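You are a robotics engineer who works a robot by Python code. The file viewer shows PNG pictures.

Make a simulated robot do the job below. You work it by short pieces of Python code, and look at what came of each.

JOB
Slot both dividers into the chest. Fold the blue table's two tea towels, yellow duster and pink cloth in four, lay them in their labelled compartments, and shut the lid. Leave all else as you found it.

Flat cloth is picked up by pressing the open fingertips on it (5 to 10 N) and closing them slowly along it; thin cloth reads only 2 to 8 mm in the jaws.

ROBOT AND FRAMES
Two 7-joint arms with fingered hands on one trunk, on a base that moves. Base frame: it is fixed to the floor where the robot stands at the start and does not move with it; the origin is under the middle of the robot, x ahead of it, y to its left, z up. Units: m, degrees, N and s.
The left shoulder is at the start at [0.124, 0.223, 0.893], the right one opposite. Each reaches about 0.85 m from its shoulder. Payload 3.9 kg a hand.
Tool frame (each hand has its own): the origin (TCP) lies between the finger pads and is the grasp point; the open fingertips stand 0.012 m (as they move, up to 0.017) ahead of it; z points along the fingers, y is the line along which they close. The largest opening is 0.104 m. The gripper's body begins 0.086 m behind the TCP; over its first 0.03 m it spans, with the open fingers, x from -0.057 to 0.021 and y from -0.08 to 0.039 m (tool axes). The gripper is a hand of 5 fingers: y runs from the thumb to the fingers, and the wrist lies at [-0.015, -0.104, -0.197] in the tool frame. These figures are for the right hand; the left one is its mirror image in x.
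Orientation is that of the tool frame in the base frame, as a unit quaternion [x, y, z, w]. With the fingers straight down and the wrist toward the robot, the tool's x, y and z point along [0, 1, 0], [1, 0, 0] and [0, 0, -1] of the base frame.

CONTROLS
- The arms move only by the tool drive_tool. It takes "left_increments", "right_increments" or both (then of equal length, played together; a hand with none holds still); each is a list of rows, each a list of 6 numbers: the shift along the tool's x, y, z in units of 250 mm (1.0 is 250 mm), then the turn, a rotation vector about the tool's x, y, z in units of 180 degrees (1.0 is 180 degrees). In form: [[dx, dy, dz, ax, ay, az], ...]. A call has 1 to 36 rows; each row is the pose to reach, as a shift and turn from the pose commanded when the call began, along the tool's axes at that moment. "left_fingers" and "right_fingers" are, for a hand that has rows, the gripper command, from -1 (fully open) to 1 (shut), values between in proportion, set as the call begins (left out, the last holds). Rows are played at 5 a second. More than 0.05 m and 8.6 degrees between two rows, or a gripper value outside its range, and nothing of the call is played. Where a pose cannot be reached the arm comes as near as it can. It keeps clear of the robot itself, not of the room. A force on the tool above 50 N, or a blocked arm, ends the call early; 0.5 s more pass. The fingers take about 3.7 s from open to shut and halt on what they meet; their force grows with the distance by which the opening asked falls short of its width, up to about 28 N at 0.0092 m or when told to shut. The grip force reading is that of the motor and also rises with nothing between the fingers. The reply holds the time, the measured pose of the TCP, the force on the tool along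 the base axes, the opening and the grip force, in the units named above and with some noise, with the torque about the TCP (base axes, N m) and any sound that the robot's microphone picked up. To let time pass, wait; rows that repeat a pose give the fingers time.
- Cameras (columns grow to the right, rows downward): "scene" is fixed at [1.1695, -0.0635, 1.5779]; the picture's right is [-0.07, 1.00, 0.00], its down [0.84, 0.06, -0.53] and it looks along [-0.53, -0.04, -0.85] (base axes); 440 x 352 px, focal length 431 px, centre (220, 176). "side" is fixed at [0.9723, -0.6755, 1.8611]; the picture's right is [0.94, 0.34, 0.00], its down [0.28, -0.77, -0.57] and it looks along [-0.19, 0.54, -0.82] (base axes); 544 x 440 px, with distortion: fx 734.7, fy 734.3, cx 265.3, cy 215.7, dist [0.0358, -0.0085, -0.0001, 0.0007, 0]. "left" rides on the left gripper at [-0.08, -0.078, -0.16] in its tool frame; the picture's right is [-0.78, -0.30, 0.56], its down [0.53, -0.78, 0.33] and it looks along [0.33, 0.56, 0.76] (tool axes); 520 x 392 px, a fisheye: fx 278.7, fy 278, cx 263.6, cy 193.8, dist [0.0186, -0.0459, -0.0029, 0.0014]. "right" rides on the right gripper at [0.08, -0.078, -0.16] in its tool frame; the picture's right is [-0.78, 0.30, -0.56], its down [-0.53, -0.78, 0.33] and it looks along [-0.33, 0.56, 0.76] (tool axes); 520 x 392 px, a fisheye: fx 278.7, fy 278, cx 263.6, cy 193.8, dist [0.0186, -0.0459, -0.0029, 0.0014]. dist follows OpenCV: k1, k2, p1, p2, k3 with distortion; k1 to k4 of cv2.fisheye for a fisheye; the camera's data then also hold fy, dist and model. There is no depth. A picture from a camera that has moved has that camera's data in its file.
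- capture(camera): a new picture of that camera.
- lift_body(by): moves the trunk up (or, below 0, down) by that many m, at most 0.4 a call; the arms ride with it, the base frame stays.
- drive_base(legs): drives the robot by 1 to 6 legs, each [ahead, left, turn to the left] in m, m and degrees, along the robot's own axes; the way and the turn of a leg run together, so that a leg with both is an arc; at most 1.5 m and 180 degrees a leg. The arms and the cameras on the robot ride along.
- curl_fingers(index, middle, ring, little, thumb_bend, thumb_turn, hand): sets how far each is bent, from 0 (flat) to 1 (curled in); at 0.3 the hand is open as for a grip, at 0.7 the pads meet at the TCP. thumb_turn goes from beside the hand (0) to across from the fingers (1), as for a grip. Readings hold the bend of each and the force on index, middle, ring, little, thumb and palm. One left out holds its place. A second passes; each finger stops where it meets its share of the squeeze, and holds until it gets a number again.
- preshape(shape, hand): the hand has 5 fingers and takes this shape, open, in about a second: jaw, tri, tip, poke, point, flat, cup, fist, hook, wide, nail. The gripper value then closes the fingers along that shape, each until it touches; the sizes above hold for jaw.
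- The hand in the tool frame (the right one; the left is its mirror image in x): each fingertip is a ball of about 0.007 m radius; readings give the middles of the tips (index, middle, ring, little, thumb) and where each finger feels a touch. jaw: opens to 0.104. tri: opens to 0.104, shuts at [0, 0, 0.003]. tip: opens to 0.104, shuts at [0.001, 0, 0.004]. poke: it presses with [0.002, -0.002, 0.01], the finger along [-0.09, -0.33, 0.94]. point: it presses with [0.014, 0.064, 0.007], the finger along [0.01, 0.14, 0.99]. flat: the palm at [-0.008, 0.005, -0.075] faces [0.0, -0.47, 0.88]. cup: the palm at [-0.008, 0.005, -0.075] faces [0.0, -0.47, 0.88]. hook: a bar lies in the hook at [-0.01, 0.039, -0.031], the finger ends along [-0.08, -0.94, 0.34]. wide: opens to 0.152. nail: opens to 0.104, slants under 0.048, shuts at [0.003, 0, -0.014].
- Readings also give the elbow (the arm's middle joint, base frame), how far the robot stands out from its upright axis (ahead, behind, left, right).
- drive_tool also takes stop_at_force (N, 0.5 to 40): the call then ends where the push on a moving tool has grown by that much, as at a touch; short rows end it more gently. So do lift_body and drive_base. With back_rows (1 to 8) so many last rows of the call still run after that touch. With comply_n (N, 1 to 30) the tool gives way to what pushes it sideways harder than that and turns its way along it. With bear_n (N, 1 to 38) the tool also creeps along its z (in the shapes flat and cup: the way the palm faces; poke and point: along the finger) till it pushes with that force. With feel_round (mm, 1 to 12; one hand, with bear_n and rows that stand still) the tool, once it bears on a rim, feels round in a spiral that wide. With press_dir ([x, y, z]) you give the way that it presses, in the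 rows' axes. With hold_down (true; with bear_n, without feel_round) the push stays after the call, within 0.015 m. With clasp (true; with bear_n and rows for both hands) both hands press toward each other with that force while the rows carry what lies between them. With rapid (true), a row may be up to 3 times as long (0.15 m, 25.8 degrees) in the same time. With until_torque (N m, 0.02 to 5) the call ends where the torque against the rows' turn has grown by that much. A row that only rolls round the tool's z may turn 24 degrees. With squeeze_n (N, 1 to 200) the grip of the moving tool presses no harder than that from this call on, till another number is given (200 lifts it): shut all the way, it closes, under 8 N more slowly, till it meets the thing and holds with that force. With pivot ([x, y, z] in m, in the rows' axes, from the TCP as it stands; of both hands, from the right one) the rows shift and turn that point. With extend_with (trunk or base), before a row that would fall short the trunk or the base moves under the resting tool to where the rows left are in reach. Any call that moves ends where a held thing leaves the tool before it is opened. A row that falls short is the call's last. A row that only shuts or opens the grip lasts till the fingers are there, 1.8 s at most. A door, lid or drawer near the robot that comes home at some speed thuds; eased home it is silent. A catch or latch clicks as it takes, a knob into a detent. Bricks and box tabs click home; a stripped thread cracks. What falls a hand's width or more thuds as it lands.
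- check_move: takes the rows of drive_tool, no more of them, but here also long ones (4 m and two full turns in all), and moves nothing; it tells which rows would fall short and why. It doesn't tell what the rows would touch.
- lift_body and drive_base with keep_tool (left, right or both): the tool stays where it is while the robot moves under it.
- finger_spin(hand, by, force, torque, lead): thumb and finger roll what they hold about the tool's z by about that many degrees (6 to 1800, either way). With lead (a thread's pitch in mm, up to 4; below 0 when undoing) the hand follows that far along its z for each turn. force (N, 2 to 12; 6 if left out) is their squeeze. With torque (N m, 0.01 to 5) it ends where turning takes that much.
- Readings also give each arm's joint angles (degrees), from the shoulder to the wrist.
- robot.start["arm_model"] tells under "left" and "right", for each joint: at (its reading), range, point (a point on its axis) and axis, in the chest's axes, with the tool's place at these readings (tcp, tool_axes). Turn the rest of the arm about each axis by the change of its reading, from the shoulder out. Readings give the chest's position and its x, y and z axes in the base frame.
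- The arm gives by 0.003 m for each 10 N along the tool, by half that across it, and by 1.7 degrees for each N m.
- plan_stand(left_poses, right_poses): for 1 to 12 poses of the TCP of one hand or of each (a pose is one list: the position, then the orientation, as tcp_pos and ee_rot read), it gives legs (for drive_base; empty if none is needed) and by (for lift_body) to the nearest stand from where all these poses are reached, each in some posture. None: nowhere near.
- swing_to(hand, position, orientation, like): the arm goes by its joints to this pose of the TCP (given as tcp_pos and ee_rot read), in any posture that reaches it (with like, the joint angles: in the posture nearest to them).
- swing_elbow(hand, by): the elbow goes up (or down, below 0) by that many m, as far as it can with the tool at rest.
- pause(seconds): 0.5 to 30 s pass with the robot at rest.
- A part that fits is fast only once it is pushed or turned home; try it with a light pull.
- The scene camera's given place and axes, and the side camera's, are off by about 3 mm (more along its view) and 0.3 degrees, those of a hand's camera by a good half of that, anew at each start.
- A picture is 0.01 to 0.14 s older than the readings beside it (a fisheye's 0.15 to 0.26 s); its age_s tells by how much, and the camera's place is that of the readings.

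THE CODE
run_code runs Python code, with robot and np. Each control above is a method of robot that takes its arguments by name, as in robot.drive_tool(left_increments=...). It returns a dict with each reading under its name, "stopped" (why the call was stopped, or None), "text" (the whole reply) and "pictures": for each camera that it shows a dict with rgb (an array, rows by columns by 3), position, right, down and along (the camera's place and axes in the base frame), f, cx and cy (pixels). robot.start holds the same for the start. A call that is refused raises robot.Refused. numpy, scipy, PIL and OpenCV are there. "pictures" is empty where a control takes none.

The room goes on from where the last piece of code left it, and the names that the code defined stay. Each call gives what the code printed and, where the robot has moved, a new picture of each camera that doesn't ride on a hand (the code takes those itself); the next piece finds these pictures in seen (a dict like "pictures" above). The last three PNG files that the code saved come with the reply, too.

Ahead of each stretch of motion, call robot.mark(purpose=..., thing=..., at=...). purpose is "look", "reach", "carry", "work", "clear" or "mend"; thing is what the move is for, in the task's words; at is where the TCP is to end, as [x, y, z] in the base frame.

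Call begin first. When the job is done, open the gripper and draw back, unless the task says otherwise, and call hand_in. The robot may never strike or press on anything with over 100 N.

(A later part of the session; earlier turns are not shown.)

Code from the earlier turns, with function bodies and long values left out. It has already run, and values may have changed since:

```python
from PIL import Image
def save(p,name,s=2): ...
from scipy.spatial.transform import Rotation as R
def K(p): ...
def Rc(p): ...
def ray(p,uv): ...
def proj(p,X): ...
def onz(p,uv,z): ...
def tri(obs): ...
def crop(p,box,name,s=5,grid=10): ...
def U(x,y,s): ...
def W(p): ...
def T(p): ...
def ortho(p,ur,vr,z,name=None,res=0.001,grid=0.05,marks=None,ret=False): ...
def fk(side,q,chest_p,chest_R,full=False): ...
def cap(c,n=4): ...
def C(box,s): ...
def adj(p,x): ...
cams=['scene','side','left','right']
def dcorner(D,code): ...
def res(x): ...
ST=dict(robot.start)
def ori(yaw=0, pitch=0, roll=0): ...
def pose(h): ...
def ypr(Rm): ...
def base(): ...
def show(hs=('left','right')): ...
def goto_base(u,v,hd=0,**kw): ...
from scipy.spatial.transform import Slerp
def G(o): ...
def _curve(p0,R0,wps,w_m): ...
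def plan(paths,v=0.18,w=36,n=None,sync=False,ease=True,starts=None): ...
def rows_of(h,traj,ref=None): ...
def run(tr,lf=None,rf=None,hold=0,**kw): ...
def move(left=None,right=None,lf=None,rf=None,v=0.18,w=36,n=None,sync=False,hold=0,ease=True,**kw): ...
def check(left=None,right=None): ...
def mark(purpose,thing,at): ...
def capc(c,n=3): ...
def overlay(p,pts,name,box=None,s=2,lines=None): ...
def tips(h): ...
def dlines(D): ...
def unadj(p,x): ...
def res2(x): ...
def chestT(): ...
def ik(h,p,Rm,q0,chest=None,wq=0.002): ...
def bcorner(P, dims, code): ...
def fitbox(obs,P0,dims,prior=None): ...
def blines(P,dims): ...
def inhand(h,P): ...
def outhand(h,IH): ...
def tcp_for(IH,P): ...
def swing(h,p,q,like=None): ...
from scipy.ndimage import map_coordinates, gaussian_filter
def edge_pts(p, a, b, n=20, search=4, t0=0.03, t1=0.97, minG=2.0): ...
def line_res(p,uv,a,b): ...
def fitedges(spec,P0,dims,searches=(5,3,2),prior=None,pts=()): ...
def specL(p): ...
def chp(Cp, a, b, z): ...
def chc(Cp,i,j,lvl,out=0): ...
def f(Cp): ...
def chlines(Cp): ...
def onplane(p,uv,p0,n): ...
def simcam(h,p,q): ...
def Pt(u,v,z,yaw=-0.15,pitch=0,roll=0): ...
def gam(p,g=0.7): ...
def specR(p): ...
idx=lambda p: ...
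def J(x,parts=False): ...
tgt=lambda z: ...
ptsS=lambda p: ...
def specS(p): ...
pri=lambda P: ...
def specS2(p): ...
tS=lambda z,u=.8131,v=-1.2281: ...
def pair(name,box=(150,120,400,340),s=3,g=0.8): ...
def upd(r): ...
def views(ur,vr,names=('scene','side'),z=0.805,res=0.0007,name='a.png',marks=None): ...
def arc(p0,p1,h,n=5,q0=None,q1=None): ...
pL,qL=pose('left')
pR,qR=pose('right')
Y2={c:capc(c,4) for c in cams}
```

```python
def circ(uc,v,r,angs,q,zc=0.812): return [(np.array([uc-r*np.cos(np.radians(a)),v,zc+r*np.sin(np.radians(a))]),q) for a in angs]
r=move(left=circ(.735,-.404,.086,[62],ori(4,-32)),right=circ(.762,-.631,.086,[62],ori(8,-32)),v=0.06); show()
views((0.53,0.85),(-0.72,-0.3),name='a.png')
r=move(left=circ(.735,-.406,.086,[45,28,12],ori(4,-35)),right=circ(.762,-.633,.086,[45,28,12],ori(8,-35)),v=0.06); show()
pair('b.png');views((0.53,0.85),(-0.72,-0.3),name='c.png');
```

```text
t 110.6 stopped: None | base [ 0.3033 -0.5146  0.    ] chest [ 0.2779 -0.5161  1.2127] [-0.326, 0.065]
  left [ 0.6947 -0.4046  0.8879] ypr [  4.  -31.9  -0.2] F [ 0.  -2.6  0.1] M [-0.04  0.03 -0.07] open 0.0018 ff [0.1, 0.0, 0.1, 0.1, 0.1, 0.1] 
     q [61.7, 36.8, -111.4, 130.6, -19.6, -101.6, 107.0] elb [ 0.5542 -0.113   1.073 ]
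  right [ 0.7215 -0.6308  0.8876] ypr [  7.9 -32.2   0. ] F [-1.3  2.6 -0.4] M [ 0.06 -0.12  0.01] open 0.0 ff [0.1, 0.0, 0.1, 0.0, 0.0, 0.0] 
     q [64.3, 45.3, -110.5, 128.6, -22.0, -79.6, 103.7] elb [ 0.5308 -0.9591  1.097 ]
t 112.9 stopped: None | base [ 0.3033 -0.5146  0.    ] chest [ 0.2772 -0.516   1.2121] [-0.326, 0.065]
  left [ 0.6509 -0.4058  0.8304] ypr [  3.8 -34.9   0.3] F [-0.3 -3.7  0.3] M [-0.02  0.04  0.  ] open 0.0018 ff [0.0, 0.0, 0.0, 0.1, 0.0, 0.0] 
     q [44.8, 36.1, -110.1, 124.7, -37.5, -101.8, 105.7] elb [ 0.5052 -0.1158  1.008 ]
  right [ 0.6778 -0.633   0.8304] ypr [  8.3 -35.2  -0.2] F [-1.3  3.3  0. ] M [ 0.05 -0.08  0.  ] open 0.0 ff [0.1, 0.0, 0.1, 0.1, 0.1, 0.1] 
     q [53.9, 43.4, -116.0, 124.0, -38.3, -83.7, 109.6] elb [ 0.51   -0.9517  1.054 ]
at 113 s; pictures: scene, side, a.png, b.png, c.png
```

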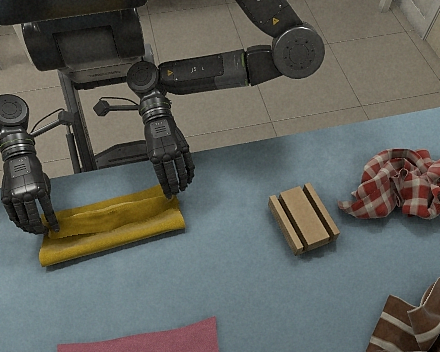

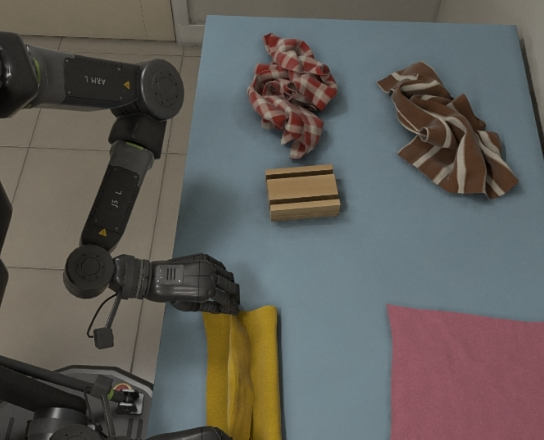

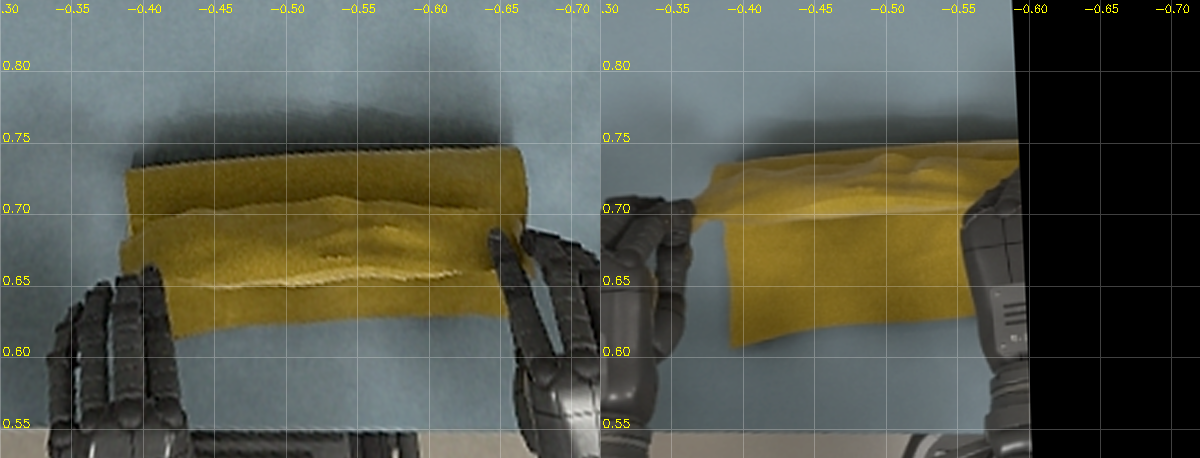

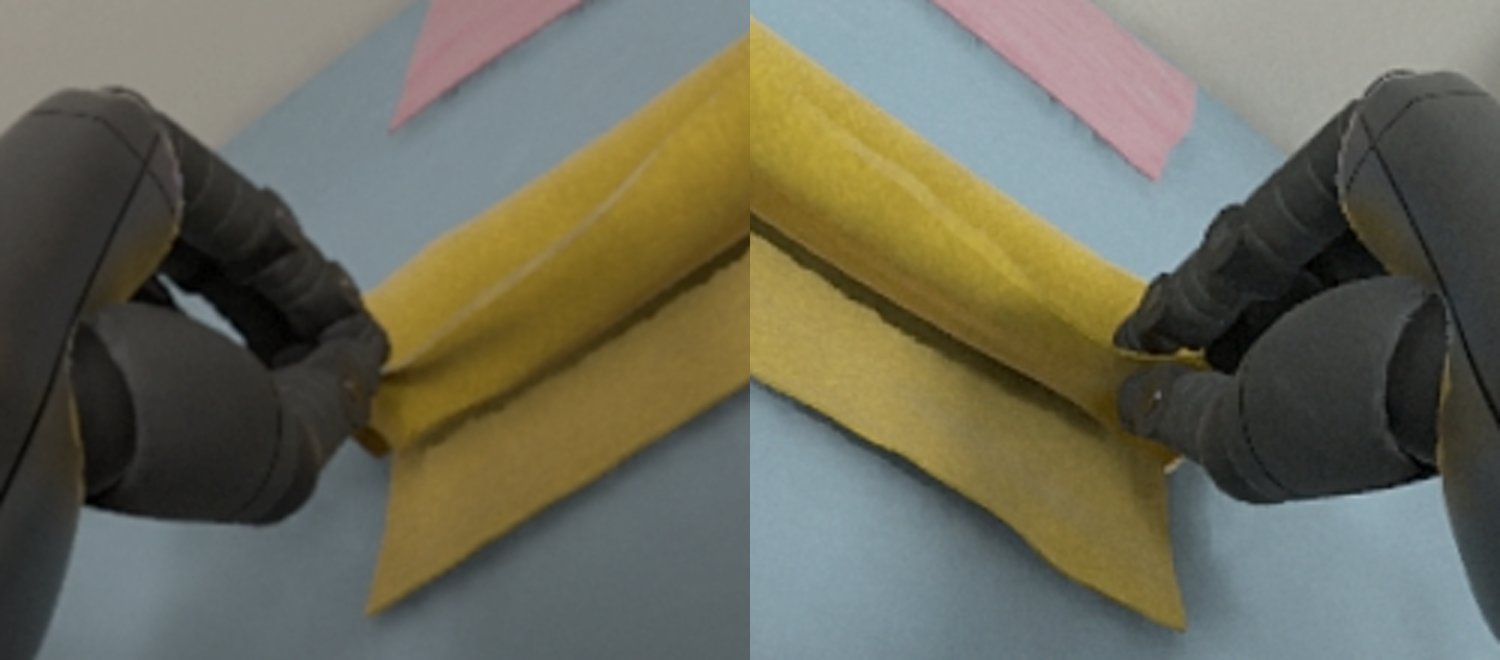

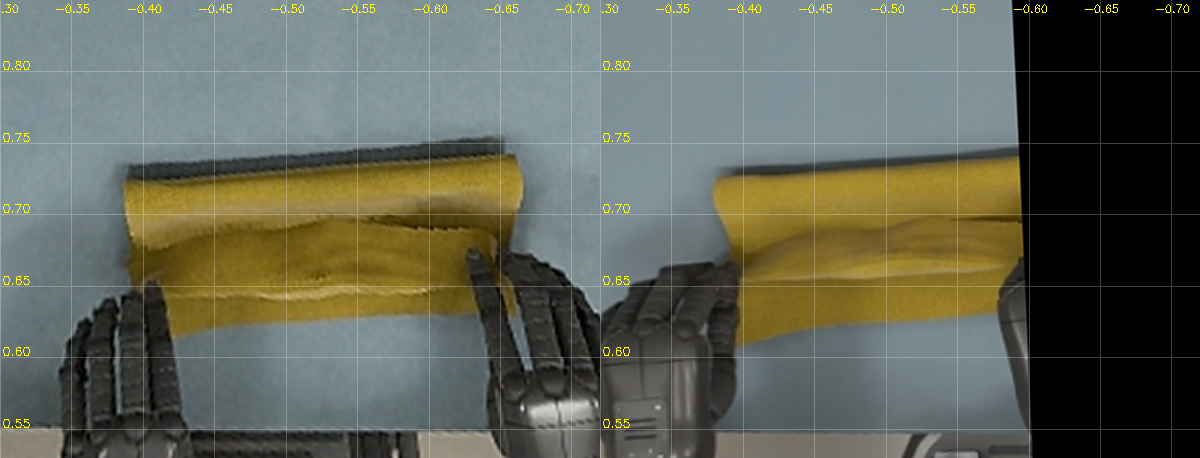

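```python
pL,qL=pose('left'); pR,qR=pose('right')
mark('clear','yellow duster',pR+[0,0,.01])
r=move(left=[(pL+[0,-.002,.008],None)],right=[(pR+[0,.002,.008],None)],lf=G(0.032),rf=G(0.032),n=6); show()
pair('b.png');views((0.53,0.85),(-0.72,-0.3),name='c.png');
```

```text
t 115.2 stopped: None | base [ 0.3033 -0.5146  0.    ] chest [ 0.2773 -0.5161  1.2121] [-0.326, 0.065]
  left [ 0.6507 -0.4068  0.838 ] ypr [  4.  -35.2   0.3] F [-0.4  0.   0.3] M [0.01 0.06 0.  ] open 0.033 ff [0.1, 0.1, 0.0, 0.0, 0.0, 0.0] 
     q [45.0, 36.0, -109.7, 125.7, -37.8, -102.7, 104.8] elb [ 0.5062 -0.1161  1.009 ]
  right [ 0.6779 -0.6321  0.8381] ypr [  8.2 -35.1  -0.2] F [-1.  -0.4 -0.3] M [ 0.06 -0.12  0.03] open 0.0315 ff [0.1, 0.0, 0.1, 0.0, 0.0, 0.0] 
     q [54.4, 43.7, -115.4, 125.4, -37.5, -84.1, 108.5] elb [ 0.5107 -0.953   1.057 ]
at 115 s; pictures: scene, side, b.png, c.png
```

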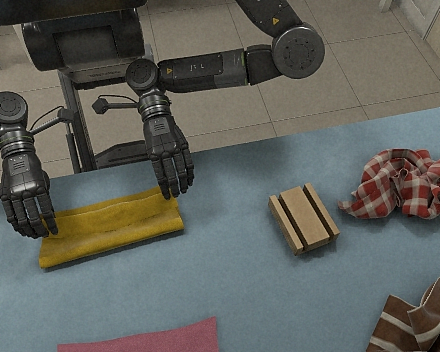

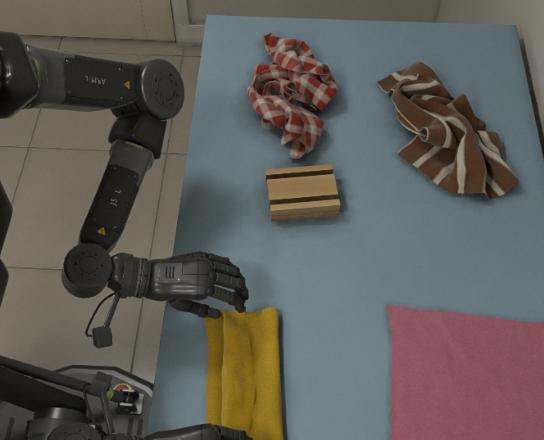

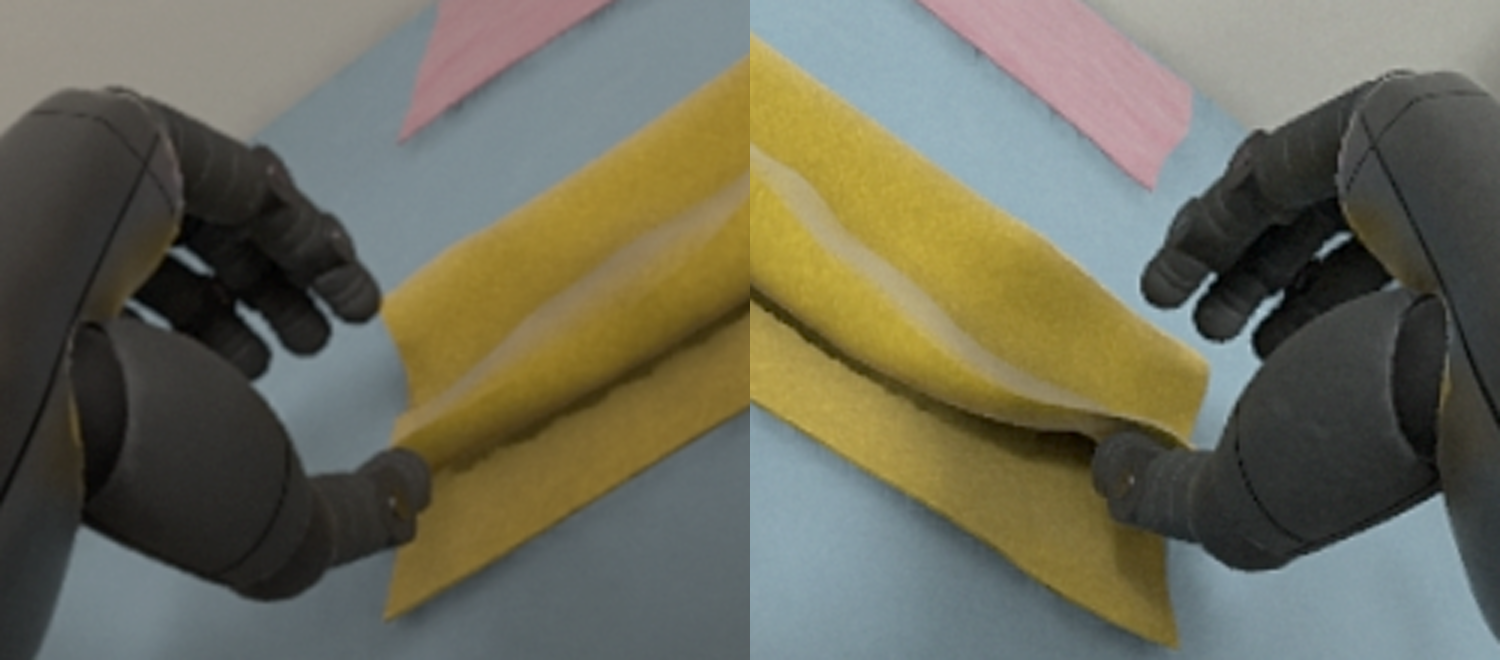

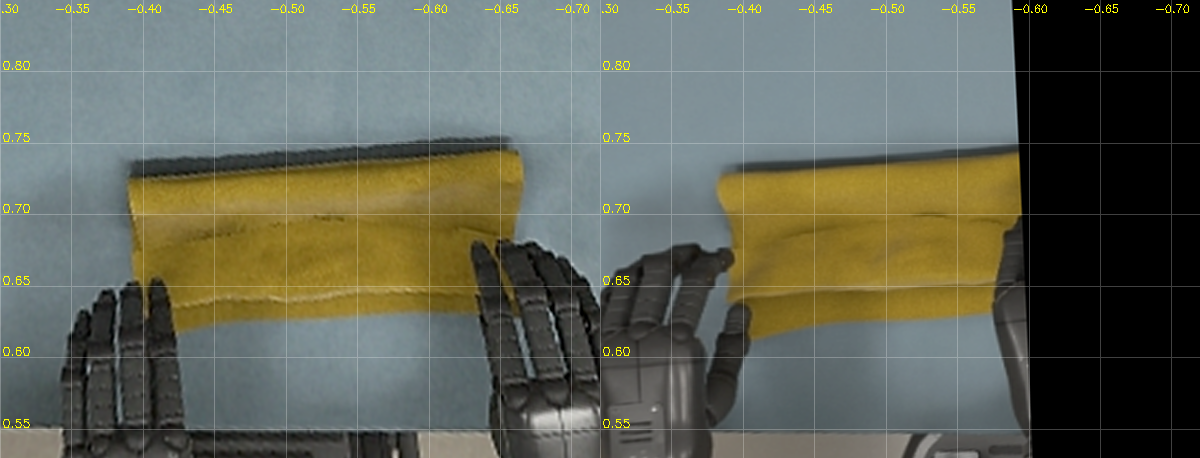

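```python
def tcp_from_tip(tip,q,off): return np.array(tip)-q@np.array(off)
qL=ori(-6,16); qR=ori(12,16); off=[0,.023,.0038]
zf=0.8085+0.007
mark('mend','yellow duster',tcp_from_tip([.60,-.622,zf],qR,off))
fl=lambda u,z:(tcp_from_tip([u,-.424,z],qL,off),qL); fr=lambda u,z:(tcp_from_tip([u,-.624,z],qR,off),qR)
pL,_=pose('left'); pR,_=pose('right')
move(left=[(pL+[.005,0,.022],ori(0,-22)),fl(.692,.845),fl(.688,zf)],right=[(pR+[.002,0,.022],ori(9,-22)),fr(.705,.845),fr(.700,zf)],sync=True,v=0.1); show()
pair('a.png')
move(left=[fl(.635,zf)],right=[fr(.647,zf)],v=0.05); show()
pair('b.png');views((0.53,0.85),(-0.72,-0.3),name='c.png');
```

```text
t 118.5 stopped: None | base [ 0.3033 -0.5146  0.    ] chest [ 0.2787 -0.5159  1.2115] [-0.326, 0.065]
  left [ 0.6676 -0.4218  0.8247] ypr [-6.  16.1 -0.2] F [-0.1  0.2  0.1] M [-0.03 -0.04 -0.01] open 0.033 ff [0.0, 0.0, 0.1, 0.0, 0.0, 0.0] 
     q [61.8, 38.0, -89.5, 117.0, 41.1, -79.7, 77.2] elb [ 0.5556 -0.1082  1.08  ]
  right [ 0.6792 -0.6279  0.8254] ypr [12.1 16.   0. ] F [0.4 0.3 0.3] M [-0.05  0.07  0.02] open 0.0315 ff [0.0, 0.1, 0.0, 0.0, 0.0, 0.1] 
     q [77.1, 39.2, -106.4, 115.5, 47.0, -66.2, 76.5] elb [ 0.5725 -0.9321  1.142 ]
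t 120.5 stopped: None | base [ 0.3033 -0.5146  0.    ] chest [ 0.2783 -0.5159  1.2112] [-0.326, 0.065]
  left [ 0.6131 -0.4218  0.8256] ypr [-6.  16.1 -0.2] F [-0.  -0.1  0.2] M [ 0.01 -0.01  0.01] open 0.033 ff [0.1, 0.0, 0.0, 0.0, 0.0, 0.0] 
     q [59.5, 39.6, -92.3, 126.7, 36.3, -84.4, 84.5] elb [ 0.5444 -0.1006  1.072 ]
  right [ 0.6262 -0.6284  0.8254] ypr [12.1 15.9  0. ] F [0.7 0.3 0.3] M [-0.04  0.1   0.02] open 0.0315 ff [0.0, 0.0, 0.0, 0.0, 0.0, 0.1] 
     q [75.2, 41.2, -108.4, 125.2, 40.9, -70.9, 84.1] elb [ 0.5632 -0.9418  1.135 ]
at 121 s; pictures: scene, side, a.png, b.png, c.png
```

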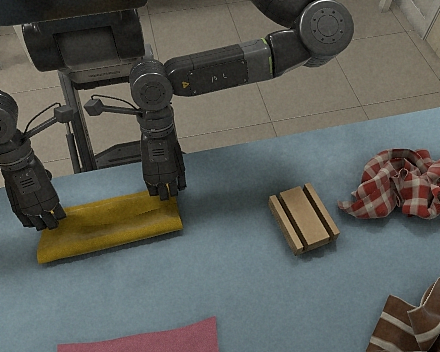

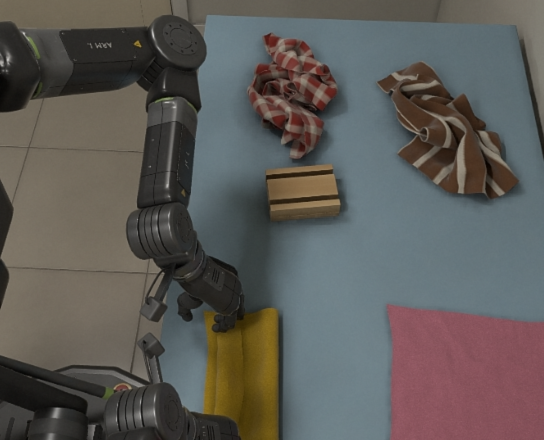

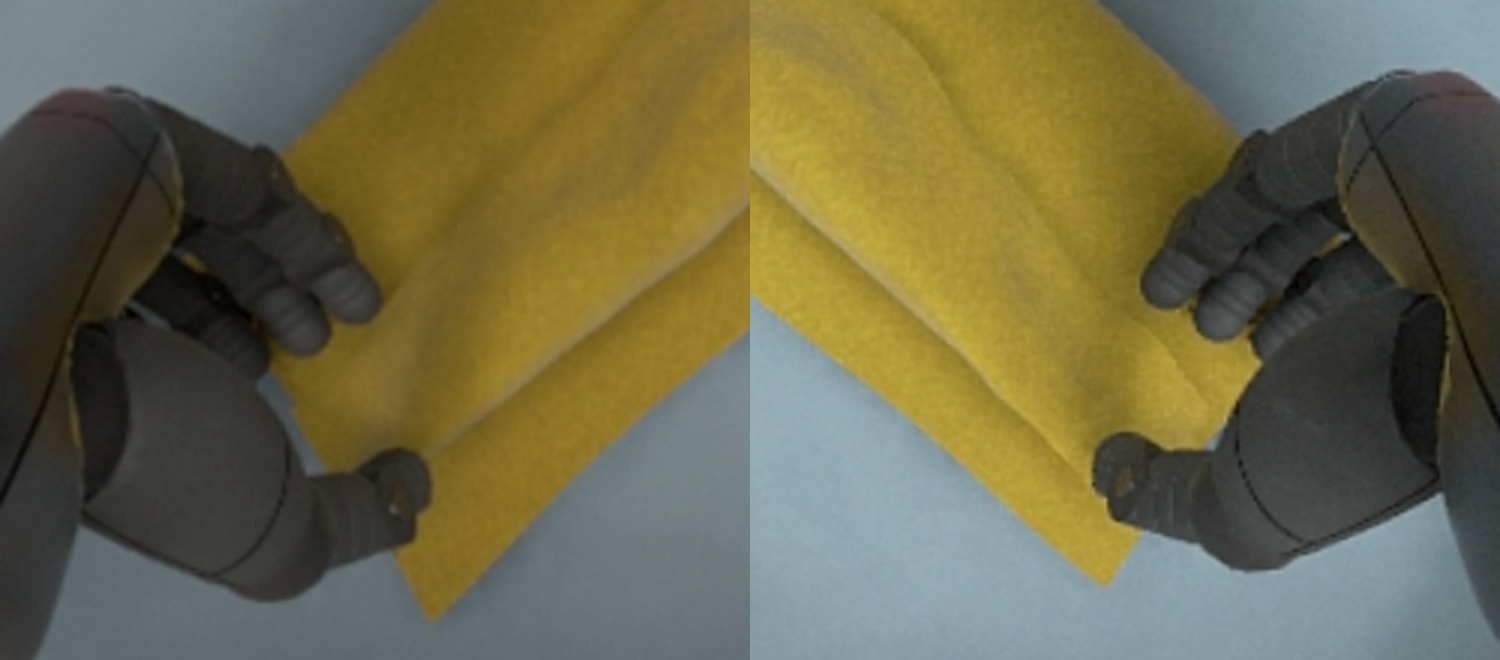

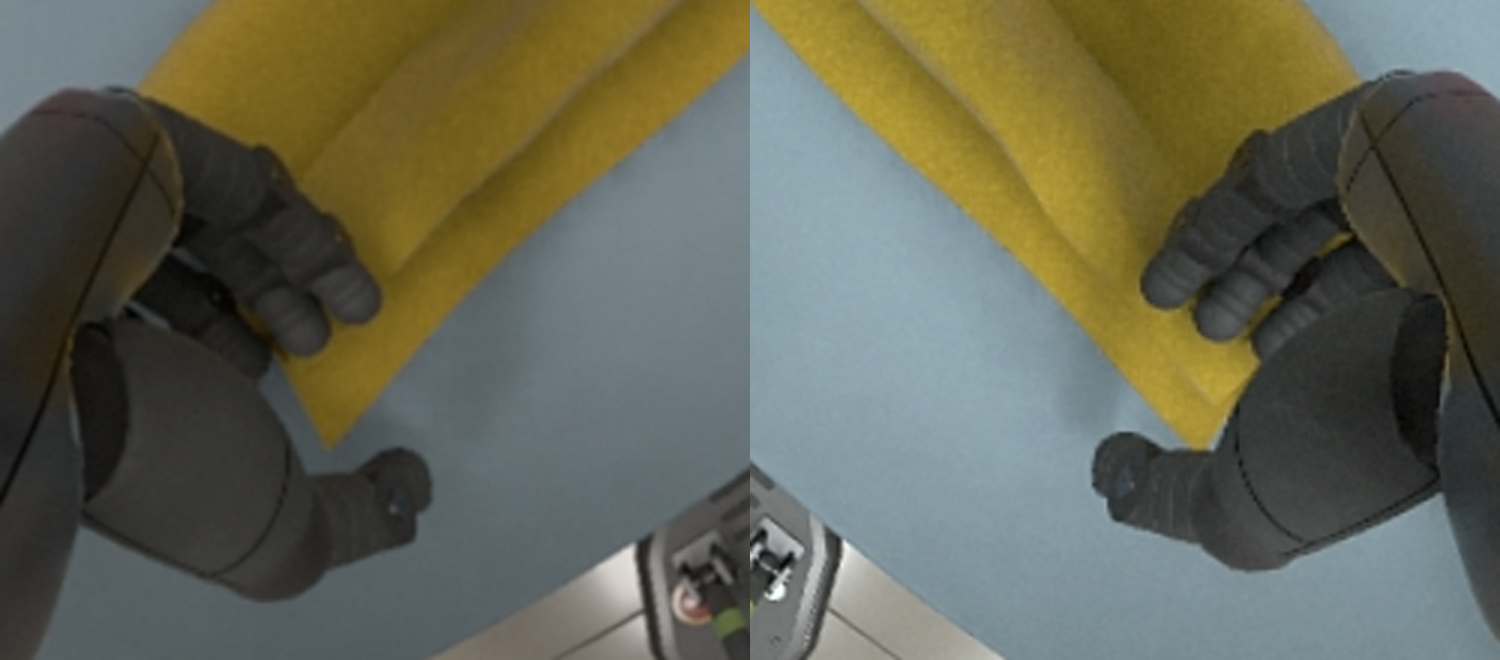

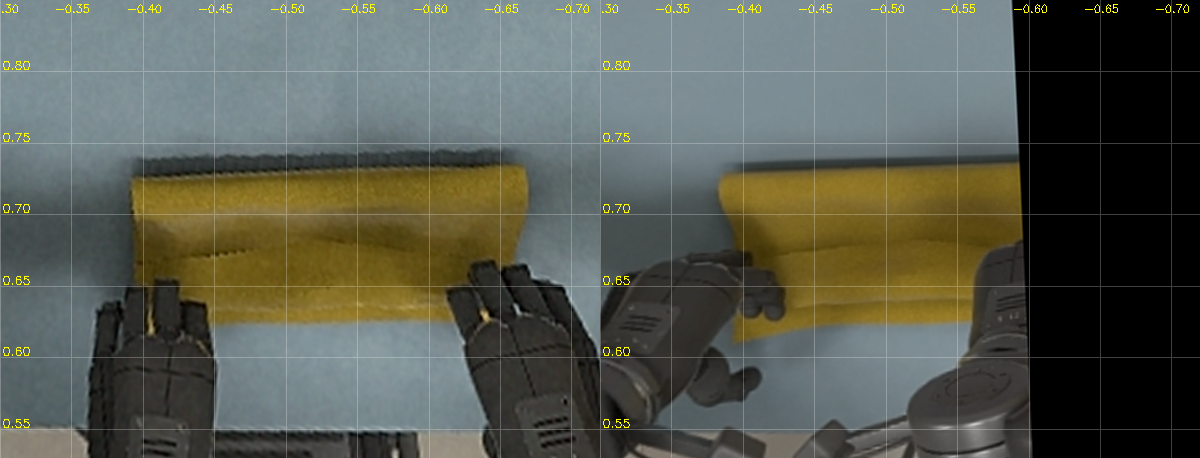

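```python
Y3={c:capc(c,4) for c in cams}
def enh(p,k=2.0,g=0.8):
    q=dict(p); im=np.asarray(p['rgb'],float); bl=gaussian_filter(im,(9,9,0)); im=np.clip(im+k*(gaussian_filter(im,(.6,.6,0))-bl)*0.6,0,255)
    q['rgb']=(255*(im/255)**g).astype(np.uint8); return q
crop(enh(Y3['scene']),(25,170,200,280),'a.png',6)
crop(enh(Y3['right']),(30,40,330,320),'b.png',3)
crop(enh(Y3['left']),(190,40,490,320),'c.png',3)
```

```text
at 121 s; pictures: a.png, b.png, c.png
```

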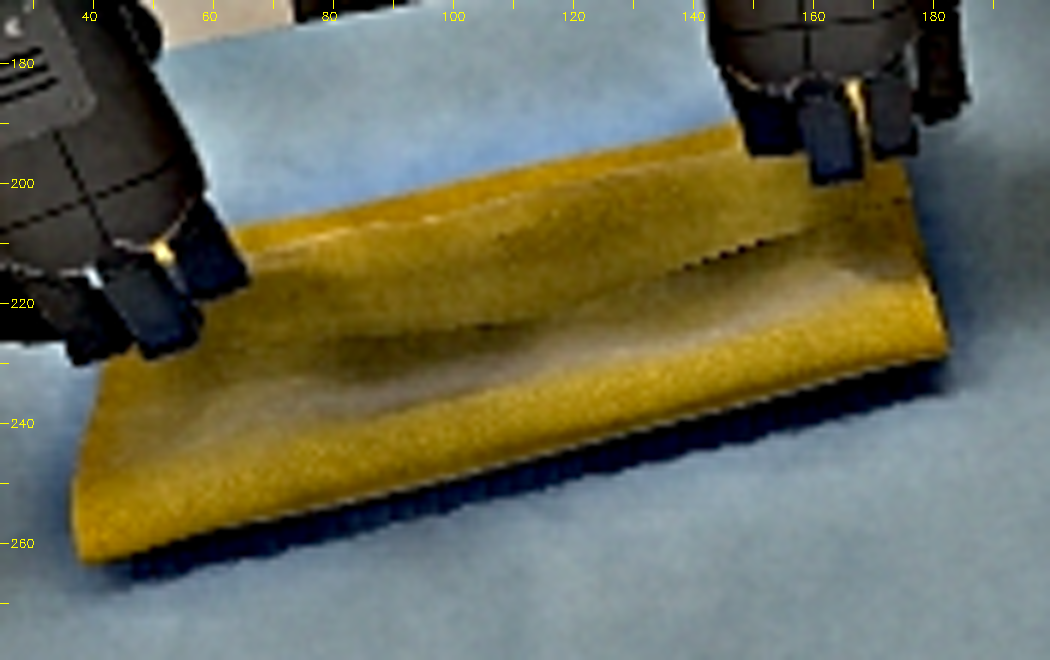

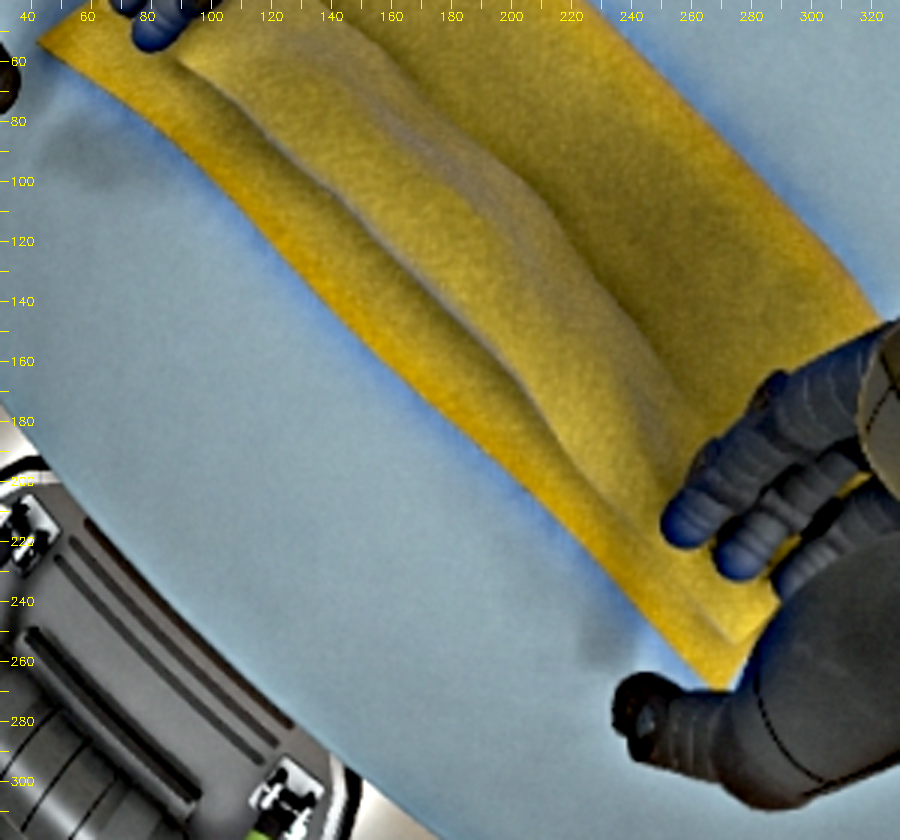

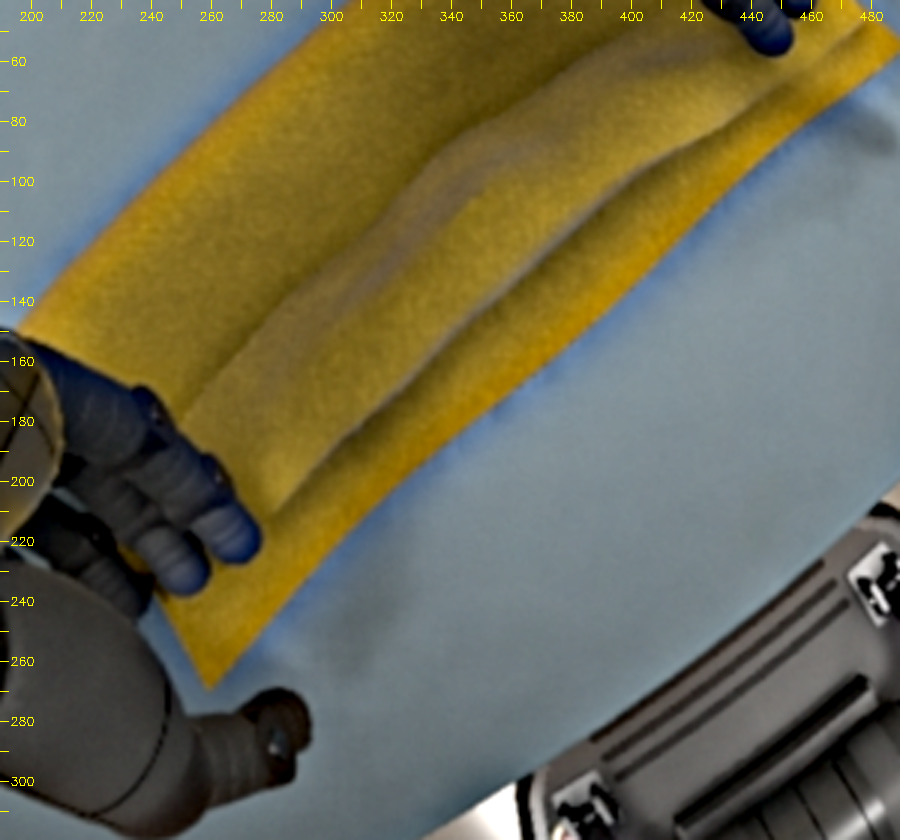

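```python
pL,qL=pose('left'); pR,qR=pose('right')
qL=ori(2,2); qR=ori(2,2); gL=np.array([.718,-.412,.8150]); gR=np.array([.727,-.645,.8150])
mark('mend','yellow duster',gR)
move(left=[(pL+[0,0,.022],None),(gL+[-.004,0,.035],qL),(gL,qL)],right=[(pR+[0,0,.022],None),(gR+[-.004,0,.035],qR),(gR,qR)],lf=G(.04),rf=G(.04),sync=True,v=0.11); show()
pair('a.png')
move(left=[(None,None)],right=[(None,None)],lf=1,rf=1,n=1,hold=1); show()
print(ST['left_fingertips'],ST['right_fingertips'])
pair('b.png');
```

```text
t 123.0 stopped: None | base [ 0.3033 -0.5146  0.    ] chest [ 0.2785 -0.516   1.2125] [-0.326, 0.065]
  left [ 0.7183 -0.4124  0.8156] ypr [1.7 2.1 0.5] F [-0.   0.3  0.6] M [-0.05  0.03 -0.02] open 0.0393 ff [0.0, 0.0, 0.0, 0.1, 0.1, 0.0] 
     q [59.0, 37.3, -91.1, 114.5, 22.8, -79.3, 87.2] elb [ 0.5494 -0.1115  1.068 ]
  right [ 0.7274 -0.6458  0.8145] ypr [ 1.8  2.4 -0.2] F [-0.2 -0.3  0. ] M [ 0.03 -0.03  0.03] open 0.0381 ff [0.0, 0.0, 0.0, 0.1, 0.0, 0.1] 
     q [71.7, 40.6, -105.4, 113.9, 27.2, -68.0, 90.7] elb [ 0.56   -0.9387  1.121 ]
t 125.5 stopped: None | base [ 0.3033 -0.5146  0.    ] chest [ 0.2783 -0.5161  1.2125] [-0.326, 0.065]
  left [ 0.7182 -0.4127  0.8161] ypr [1.7 2.  0.4] F [ 0.1 -1.   1.7] M [-0.06  0.05 -0.01] open 0.0 ff [0.0, 0.0, 0.1, 0.1, 0.0, 0.0] 
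     q [59.0, 37.3, -91.1, 114.6, 22.8, -79.3, 87.3] elb [ 0.5497 -0.1105  1.068 ]
  right [ 0.7269 -0.6456  0.815 ] ypr [ 1.8  2.4 -0.2] F [-0.1  0.9  0.8] M [0.01 0.01 0.01] open 0.0 ff [0.0, 0.0, 0.0, 0.0, 0.1, 0.0] 
     q [71.7, 40.6, -105.4, 114.0, 27.3, -68.1, 90.7] elb [ 0.56   -0.9387  1.121 ]
[[-0.0078, 0.0016, 0.0037], [0.011, 0.001, 0.0033], [0.028, -0.0003, 0.0011], [0.0431, 0.0011, -0.0127], [0.0009, -0.0077, 0.0033]] [[0.007, 0.0057, 0.004], [-0.0124, 0.0024, 0.0038], [-0.028, -0.0001, 0.0], [-0.0421, 0.0025, -0.0123], [0.0009, -0.006, 0.0033]]
at 126 s; pictures: scene, side, a.png, b.png
```

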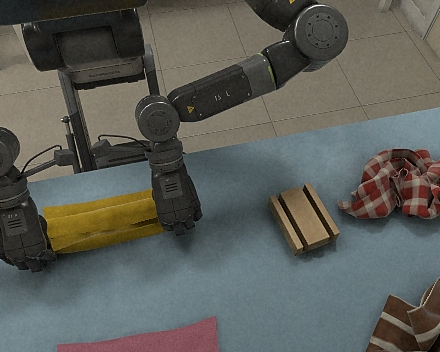

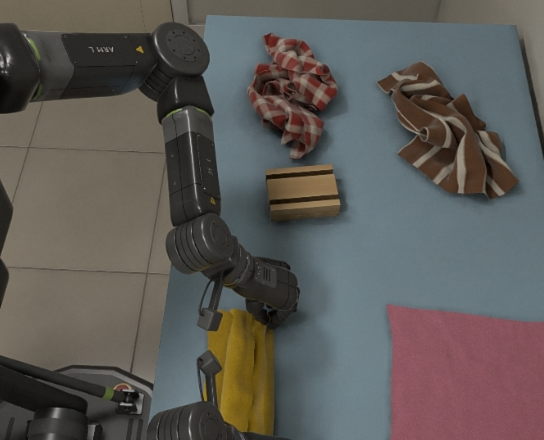

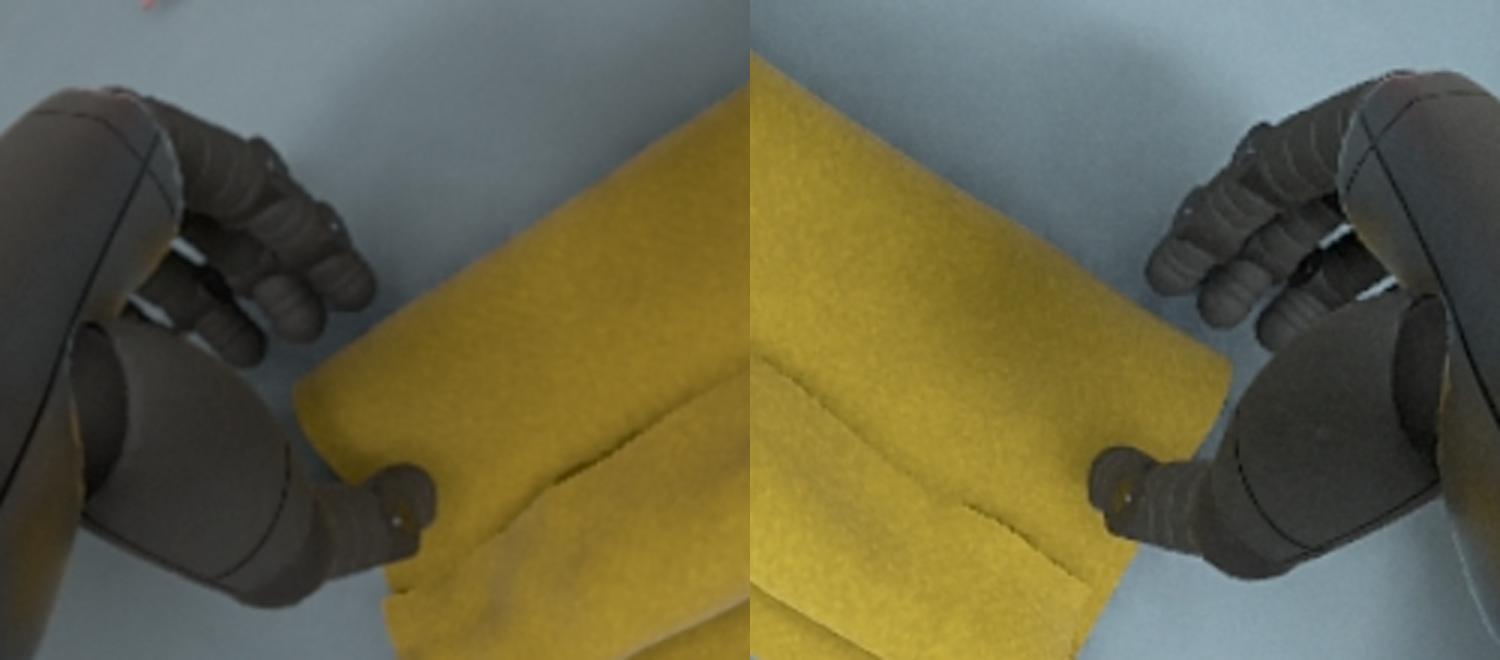

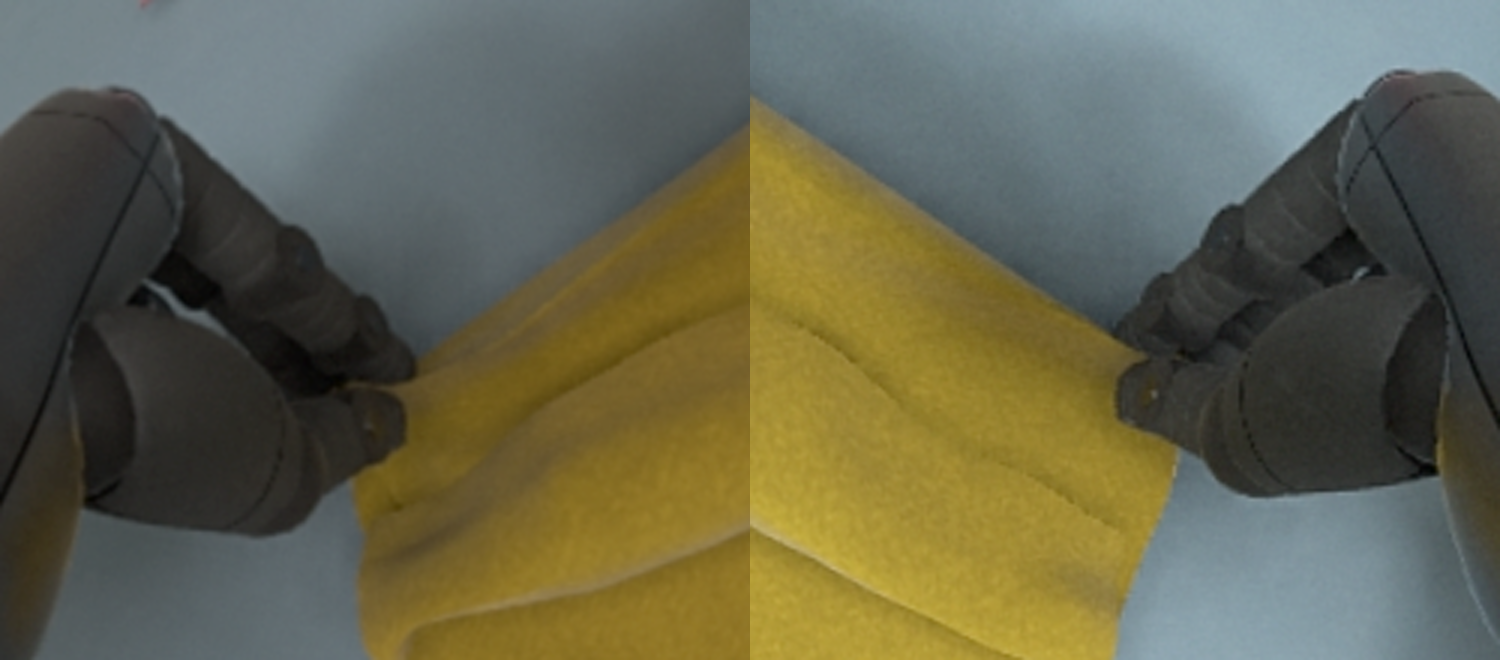

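```python
move(left=[([.725,-.413,.985],ori(0,0))],right=[([.725,-.644,.985],ori(0,0))],v=0.1); show()
Y4={c:capc(c,3) for c in cams}
crop(gam(Y4['scene']),(0,80,220,280),'a.png',4)
save(gam(Y4['left']),'b.png'); save(gam(Y4['right']),'c.png')
```

```text
t 128.2 stopped: None | base [ 0.3033 -0.5146  0.    ] chest [ 0.2785 -0.516   1.213 ] [-0.326, 0.065]
  left [ 0.7249 -0.4121  0.9845] ypr [ 0.2  0.2 -0.1] F [-0.1 -0.2  0.1] M [-0.01  0.01  0.  ] open 0.0 ff [0.1, 0.1, 0.0, 0.0, 0.0, 0.0] 
     q [75.8, 39.8, -79.5, 126.4, 44.3, -93.1, 82.1] elb [ 0.575  -0.0995  1.147 ]
  right [ 0.7242 -0.644   0.9848] ypr [ 0.2 -0.1  0.2] F [ 0.2  0.2 -0.3] M [0.   0.01 0.01] open 0.0 ff [0.0, 0.1, 0.0, 0.0, 0.0, 0.0] 
     q [90.0, 44.8, -95.3, 127.9, 48.5, -82.1, 87.1] elb [ 0.5617 -0.9571  1.207 ]
at 130 s; pictures: scene, side, a.png, b.png, c.png
```

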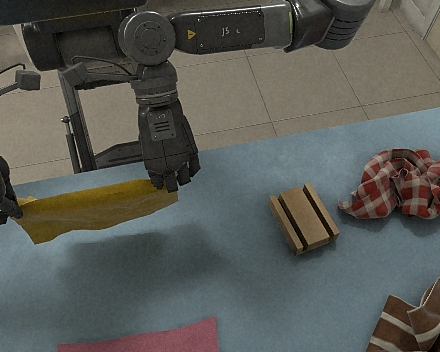

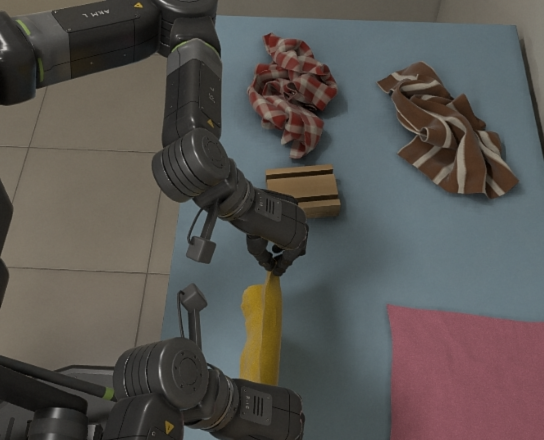

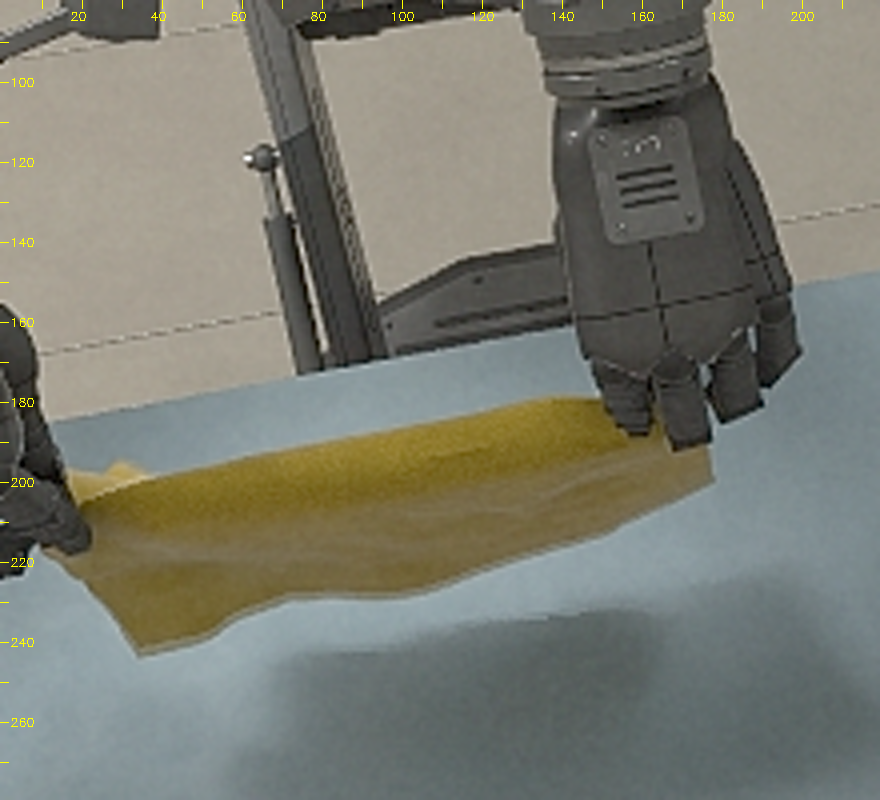

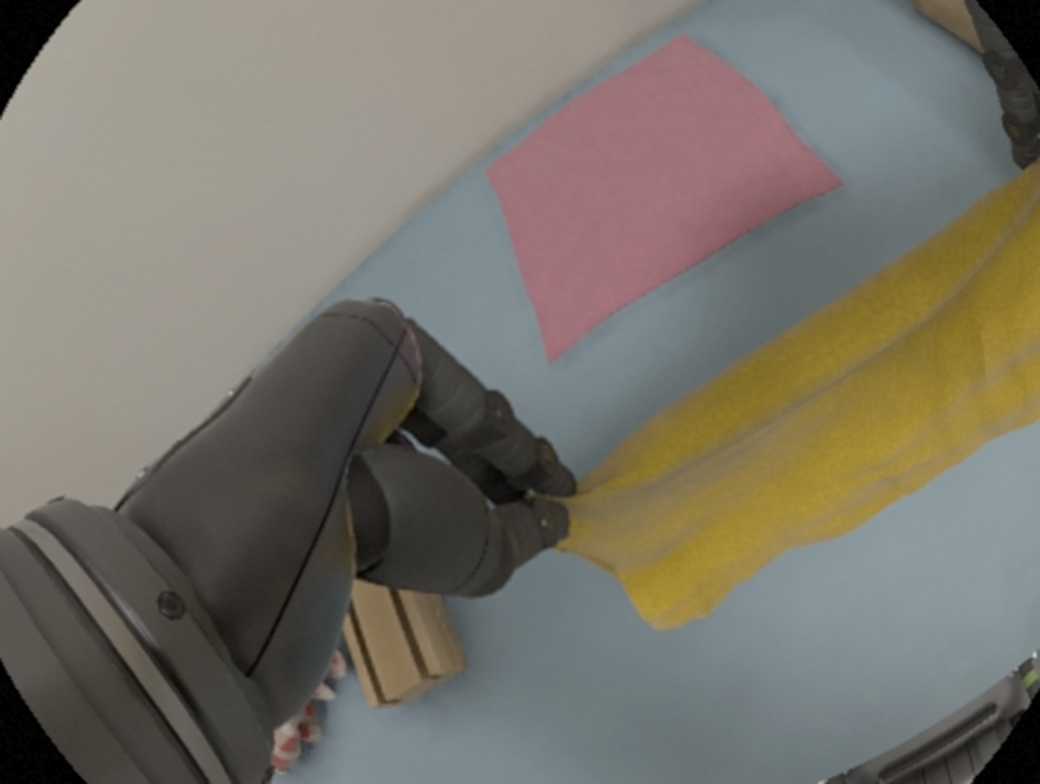

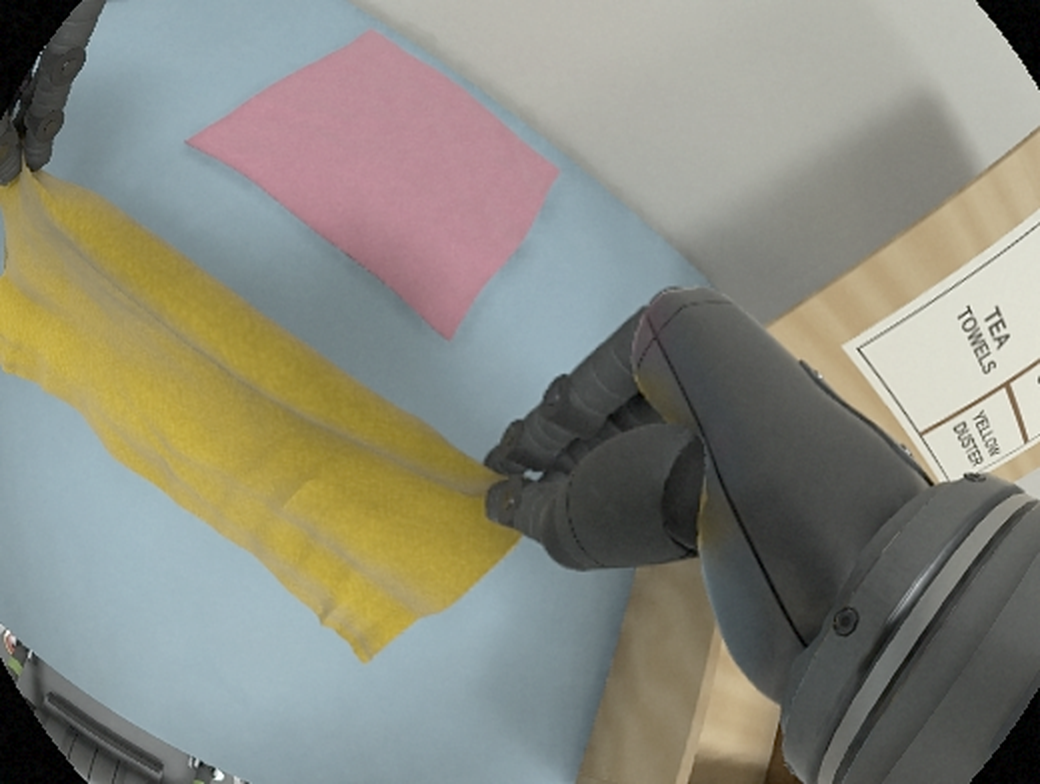

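```python
k=C((0,80),4)
print('near layer right corner',[ (T(X),e) for X,e in [tri([(Y4['right'],U(371,661,2)),(Y4['scene'],k(120,463))])]])
for u in (.70,.72,.74):
    print(u,'far layer R',onplane(Y4['scene'],k(139,656),[u,0,0],np.array([1,0,0])),'L',onplane(Y4['scene'],k(714,481),[u,0,0],np.array([1,0,0])))
for u in (.67,.69,.71):
    print(u,'near layer R',onplane(Y4['right'],U(371,661,2),[u,0,0],np.array([1,0,0])),'L',onplane(Y4['left'],U(660,630,2),[u,0,0],np.array([1,0,0])))
print([ (T(X),e) for X,e in [tri([(Y4['left'],U(660,630,2)),(Y4['side'],(245,290))])]])
crop(enh(Y4['side'],1),(210,250,310,400),'a.png',6)
```

```text
near layer right corner [(array([ 0.6521, -0.6437,  0.9113]), [array([-0.2, -0.1]), array([-0.1,  0. ])])]
0.7 far layer R [ 0.7    -0.6678  0.8209] L [ 0.7    -0.3904  0.8743]
0.72 far layer R [ 0.72   -0.6545  0.8587] L [ 0.72   -0.3911  0.9094]
0.74 far layer R [ 0.74   -0.6411  0.8965] L [ 0.74   -0.3917  0.9445]
0.67 near layer R [ 0.67   -0.8211  0.3884] L [ 0.67   -0.4219  0.9465]
0.69 near layer R [ 0.69   -1.0197 -0.1975] L [ 0.69   -0.3495  0.7451]
0.71 near layer R [ 0.71   -1.2183 -0.7834] L [ 0.71   -0.2771  0.5436]
[(array([ 0.6774, -0.3991,  0.8868]), [array([-1.8, -0.8]), array([-1. ,  0.8])])]
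at 130 s; pictures: a.png
```

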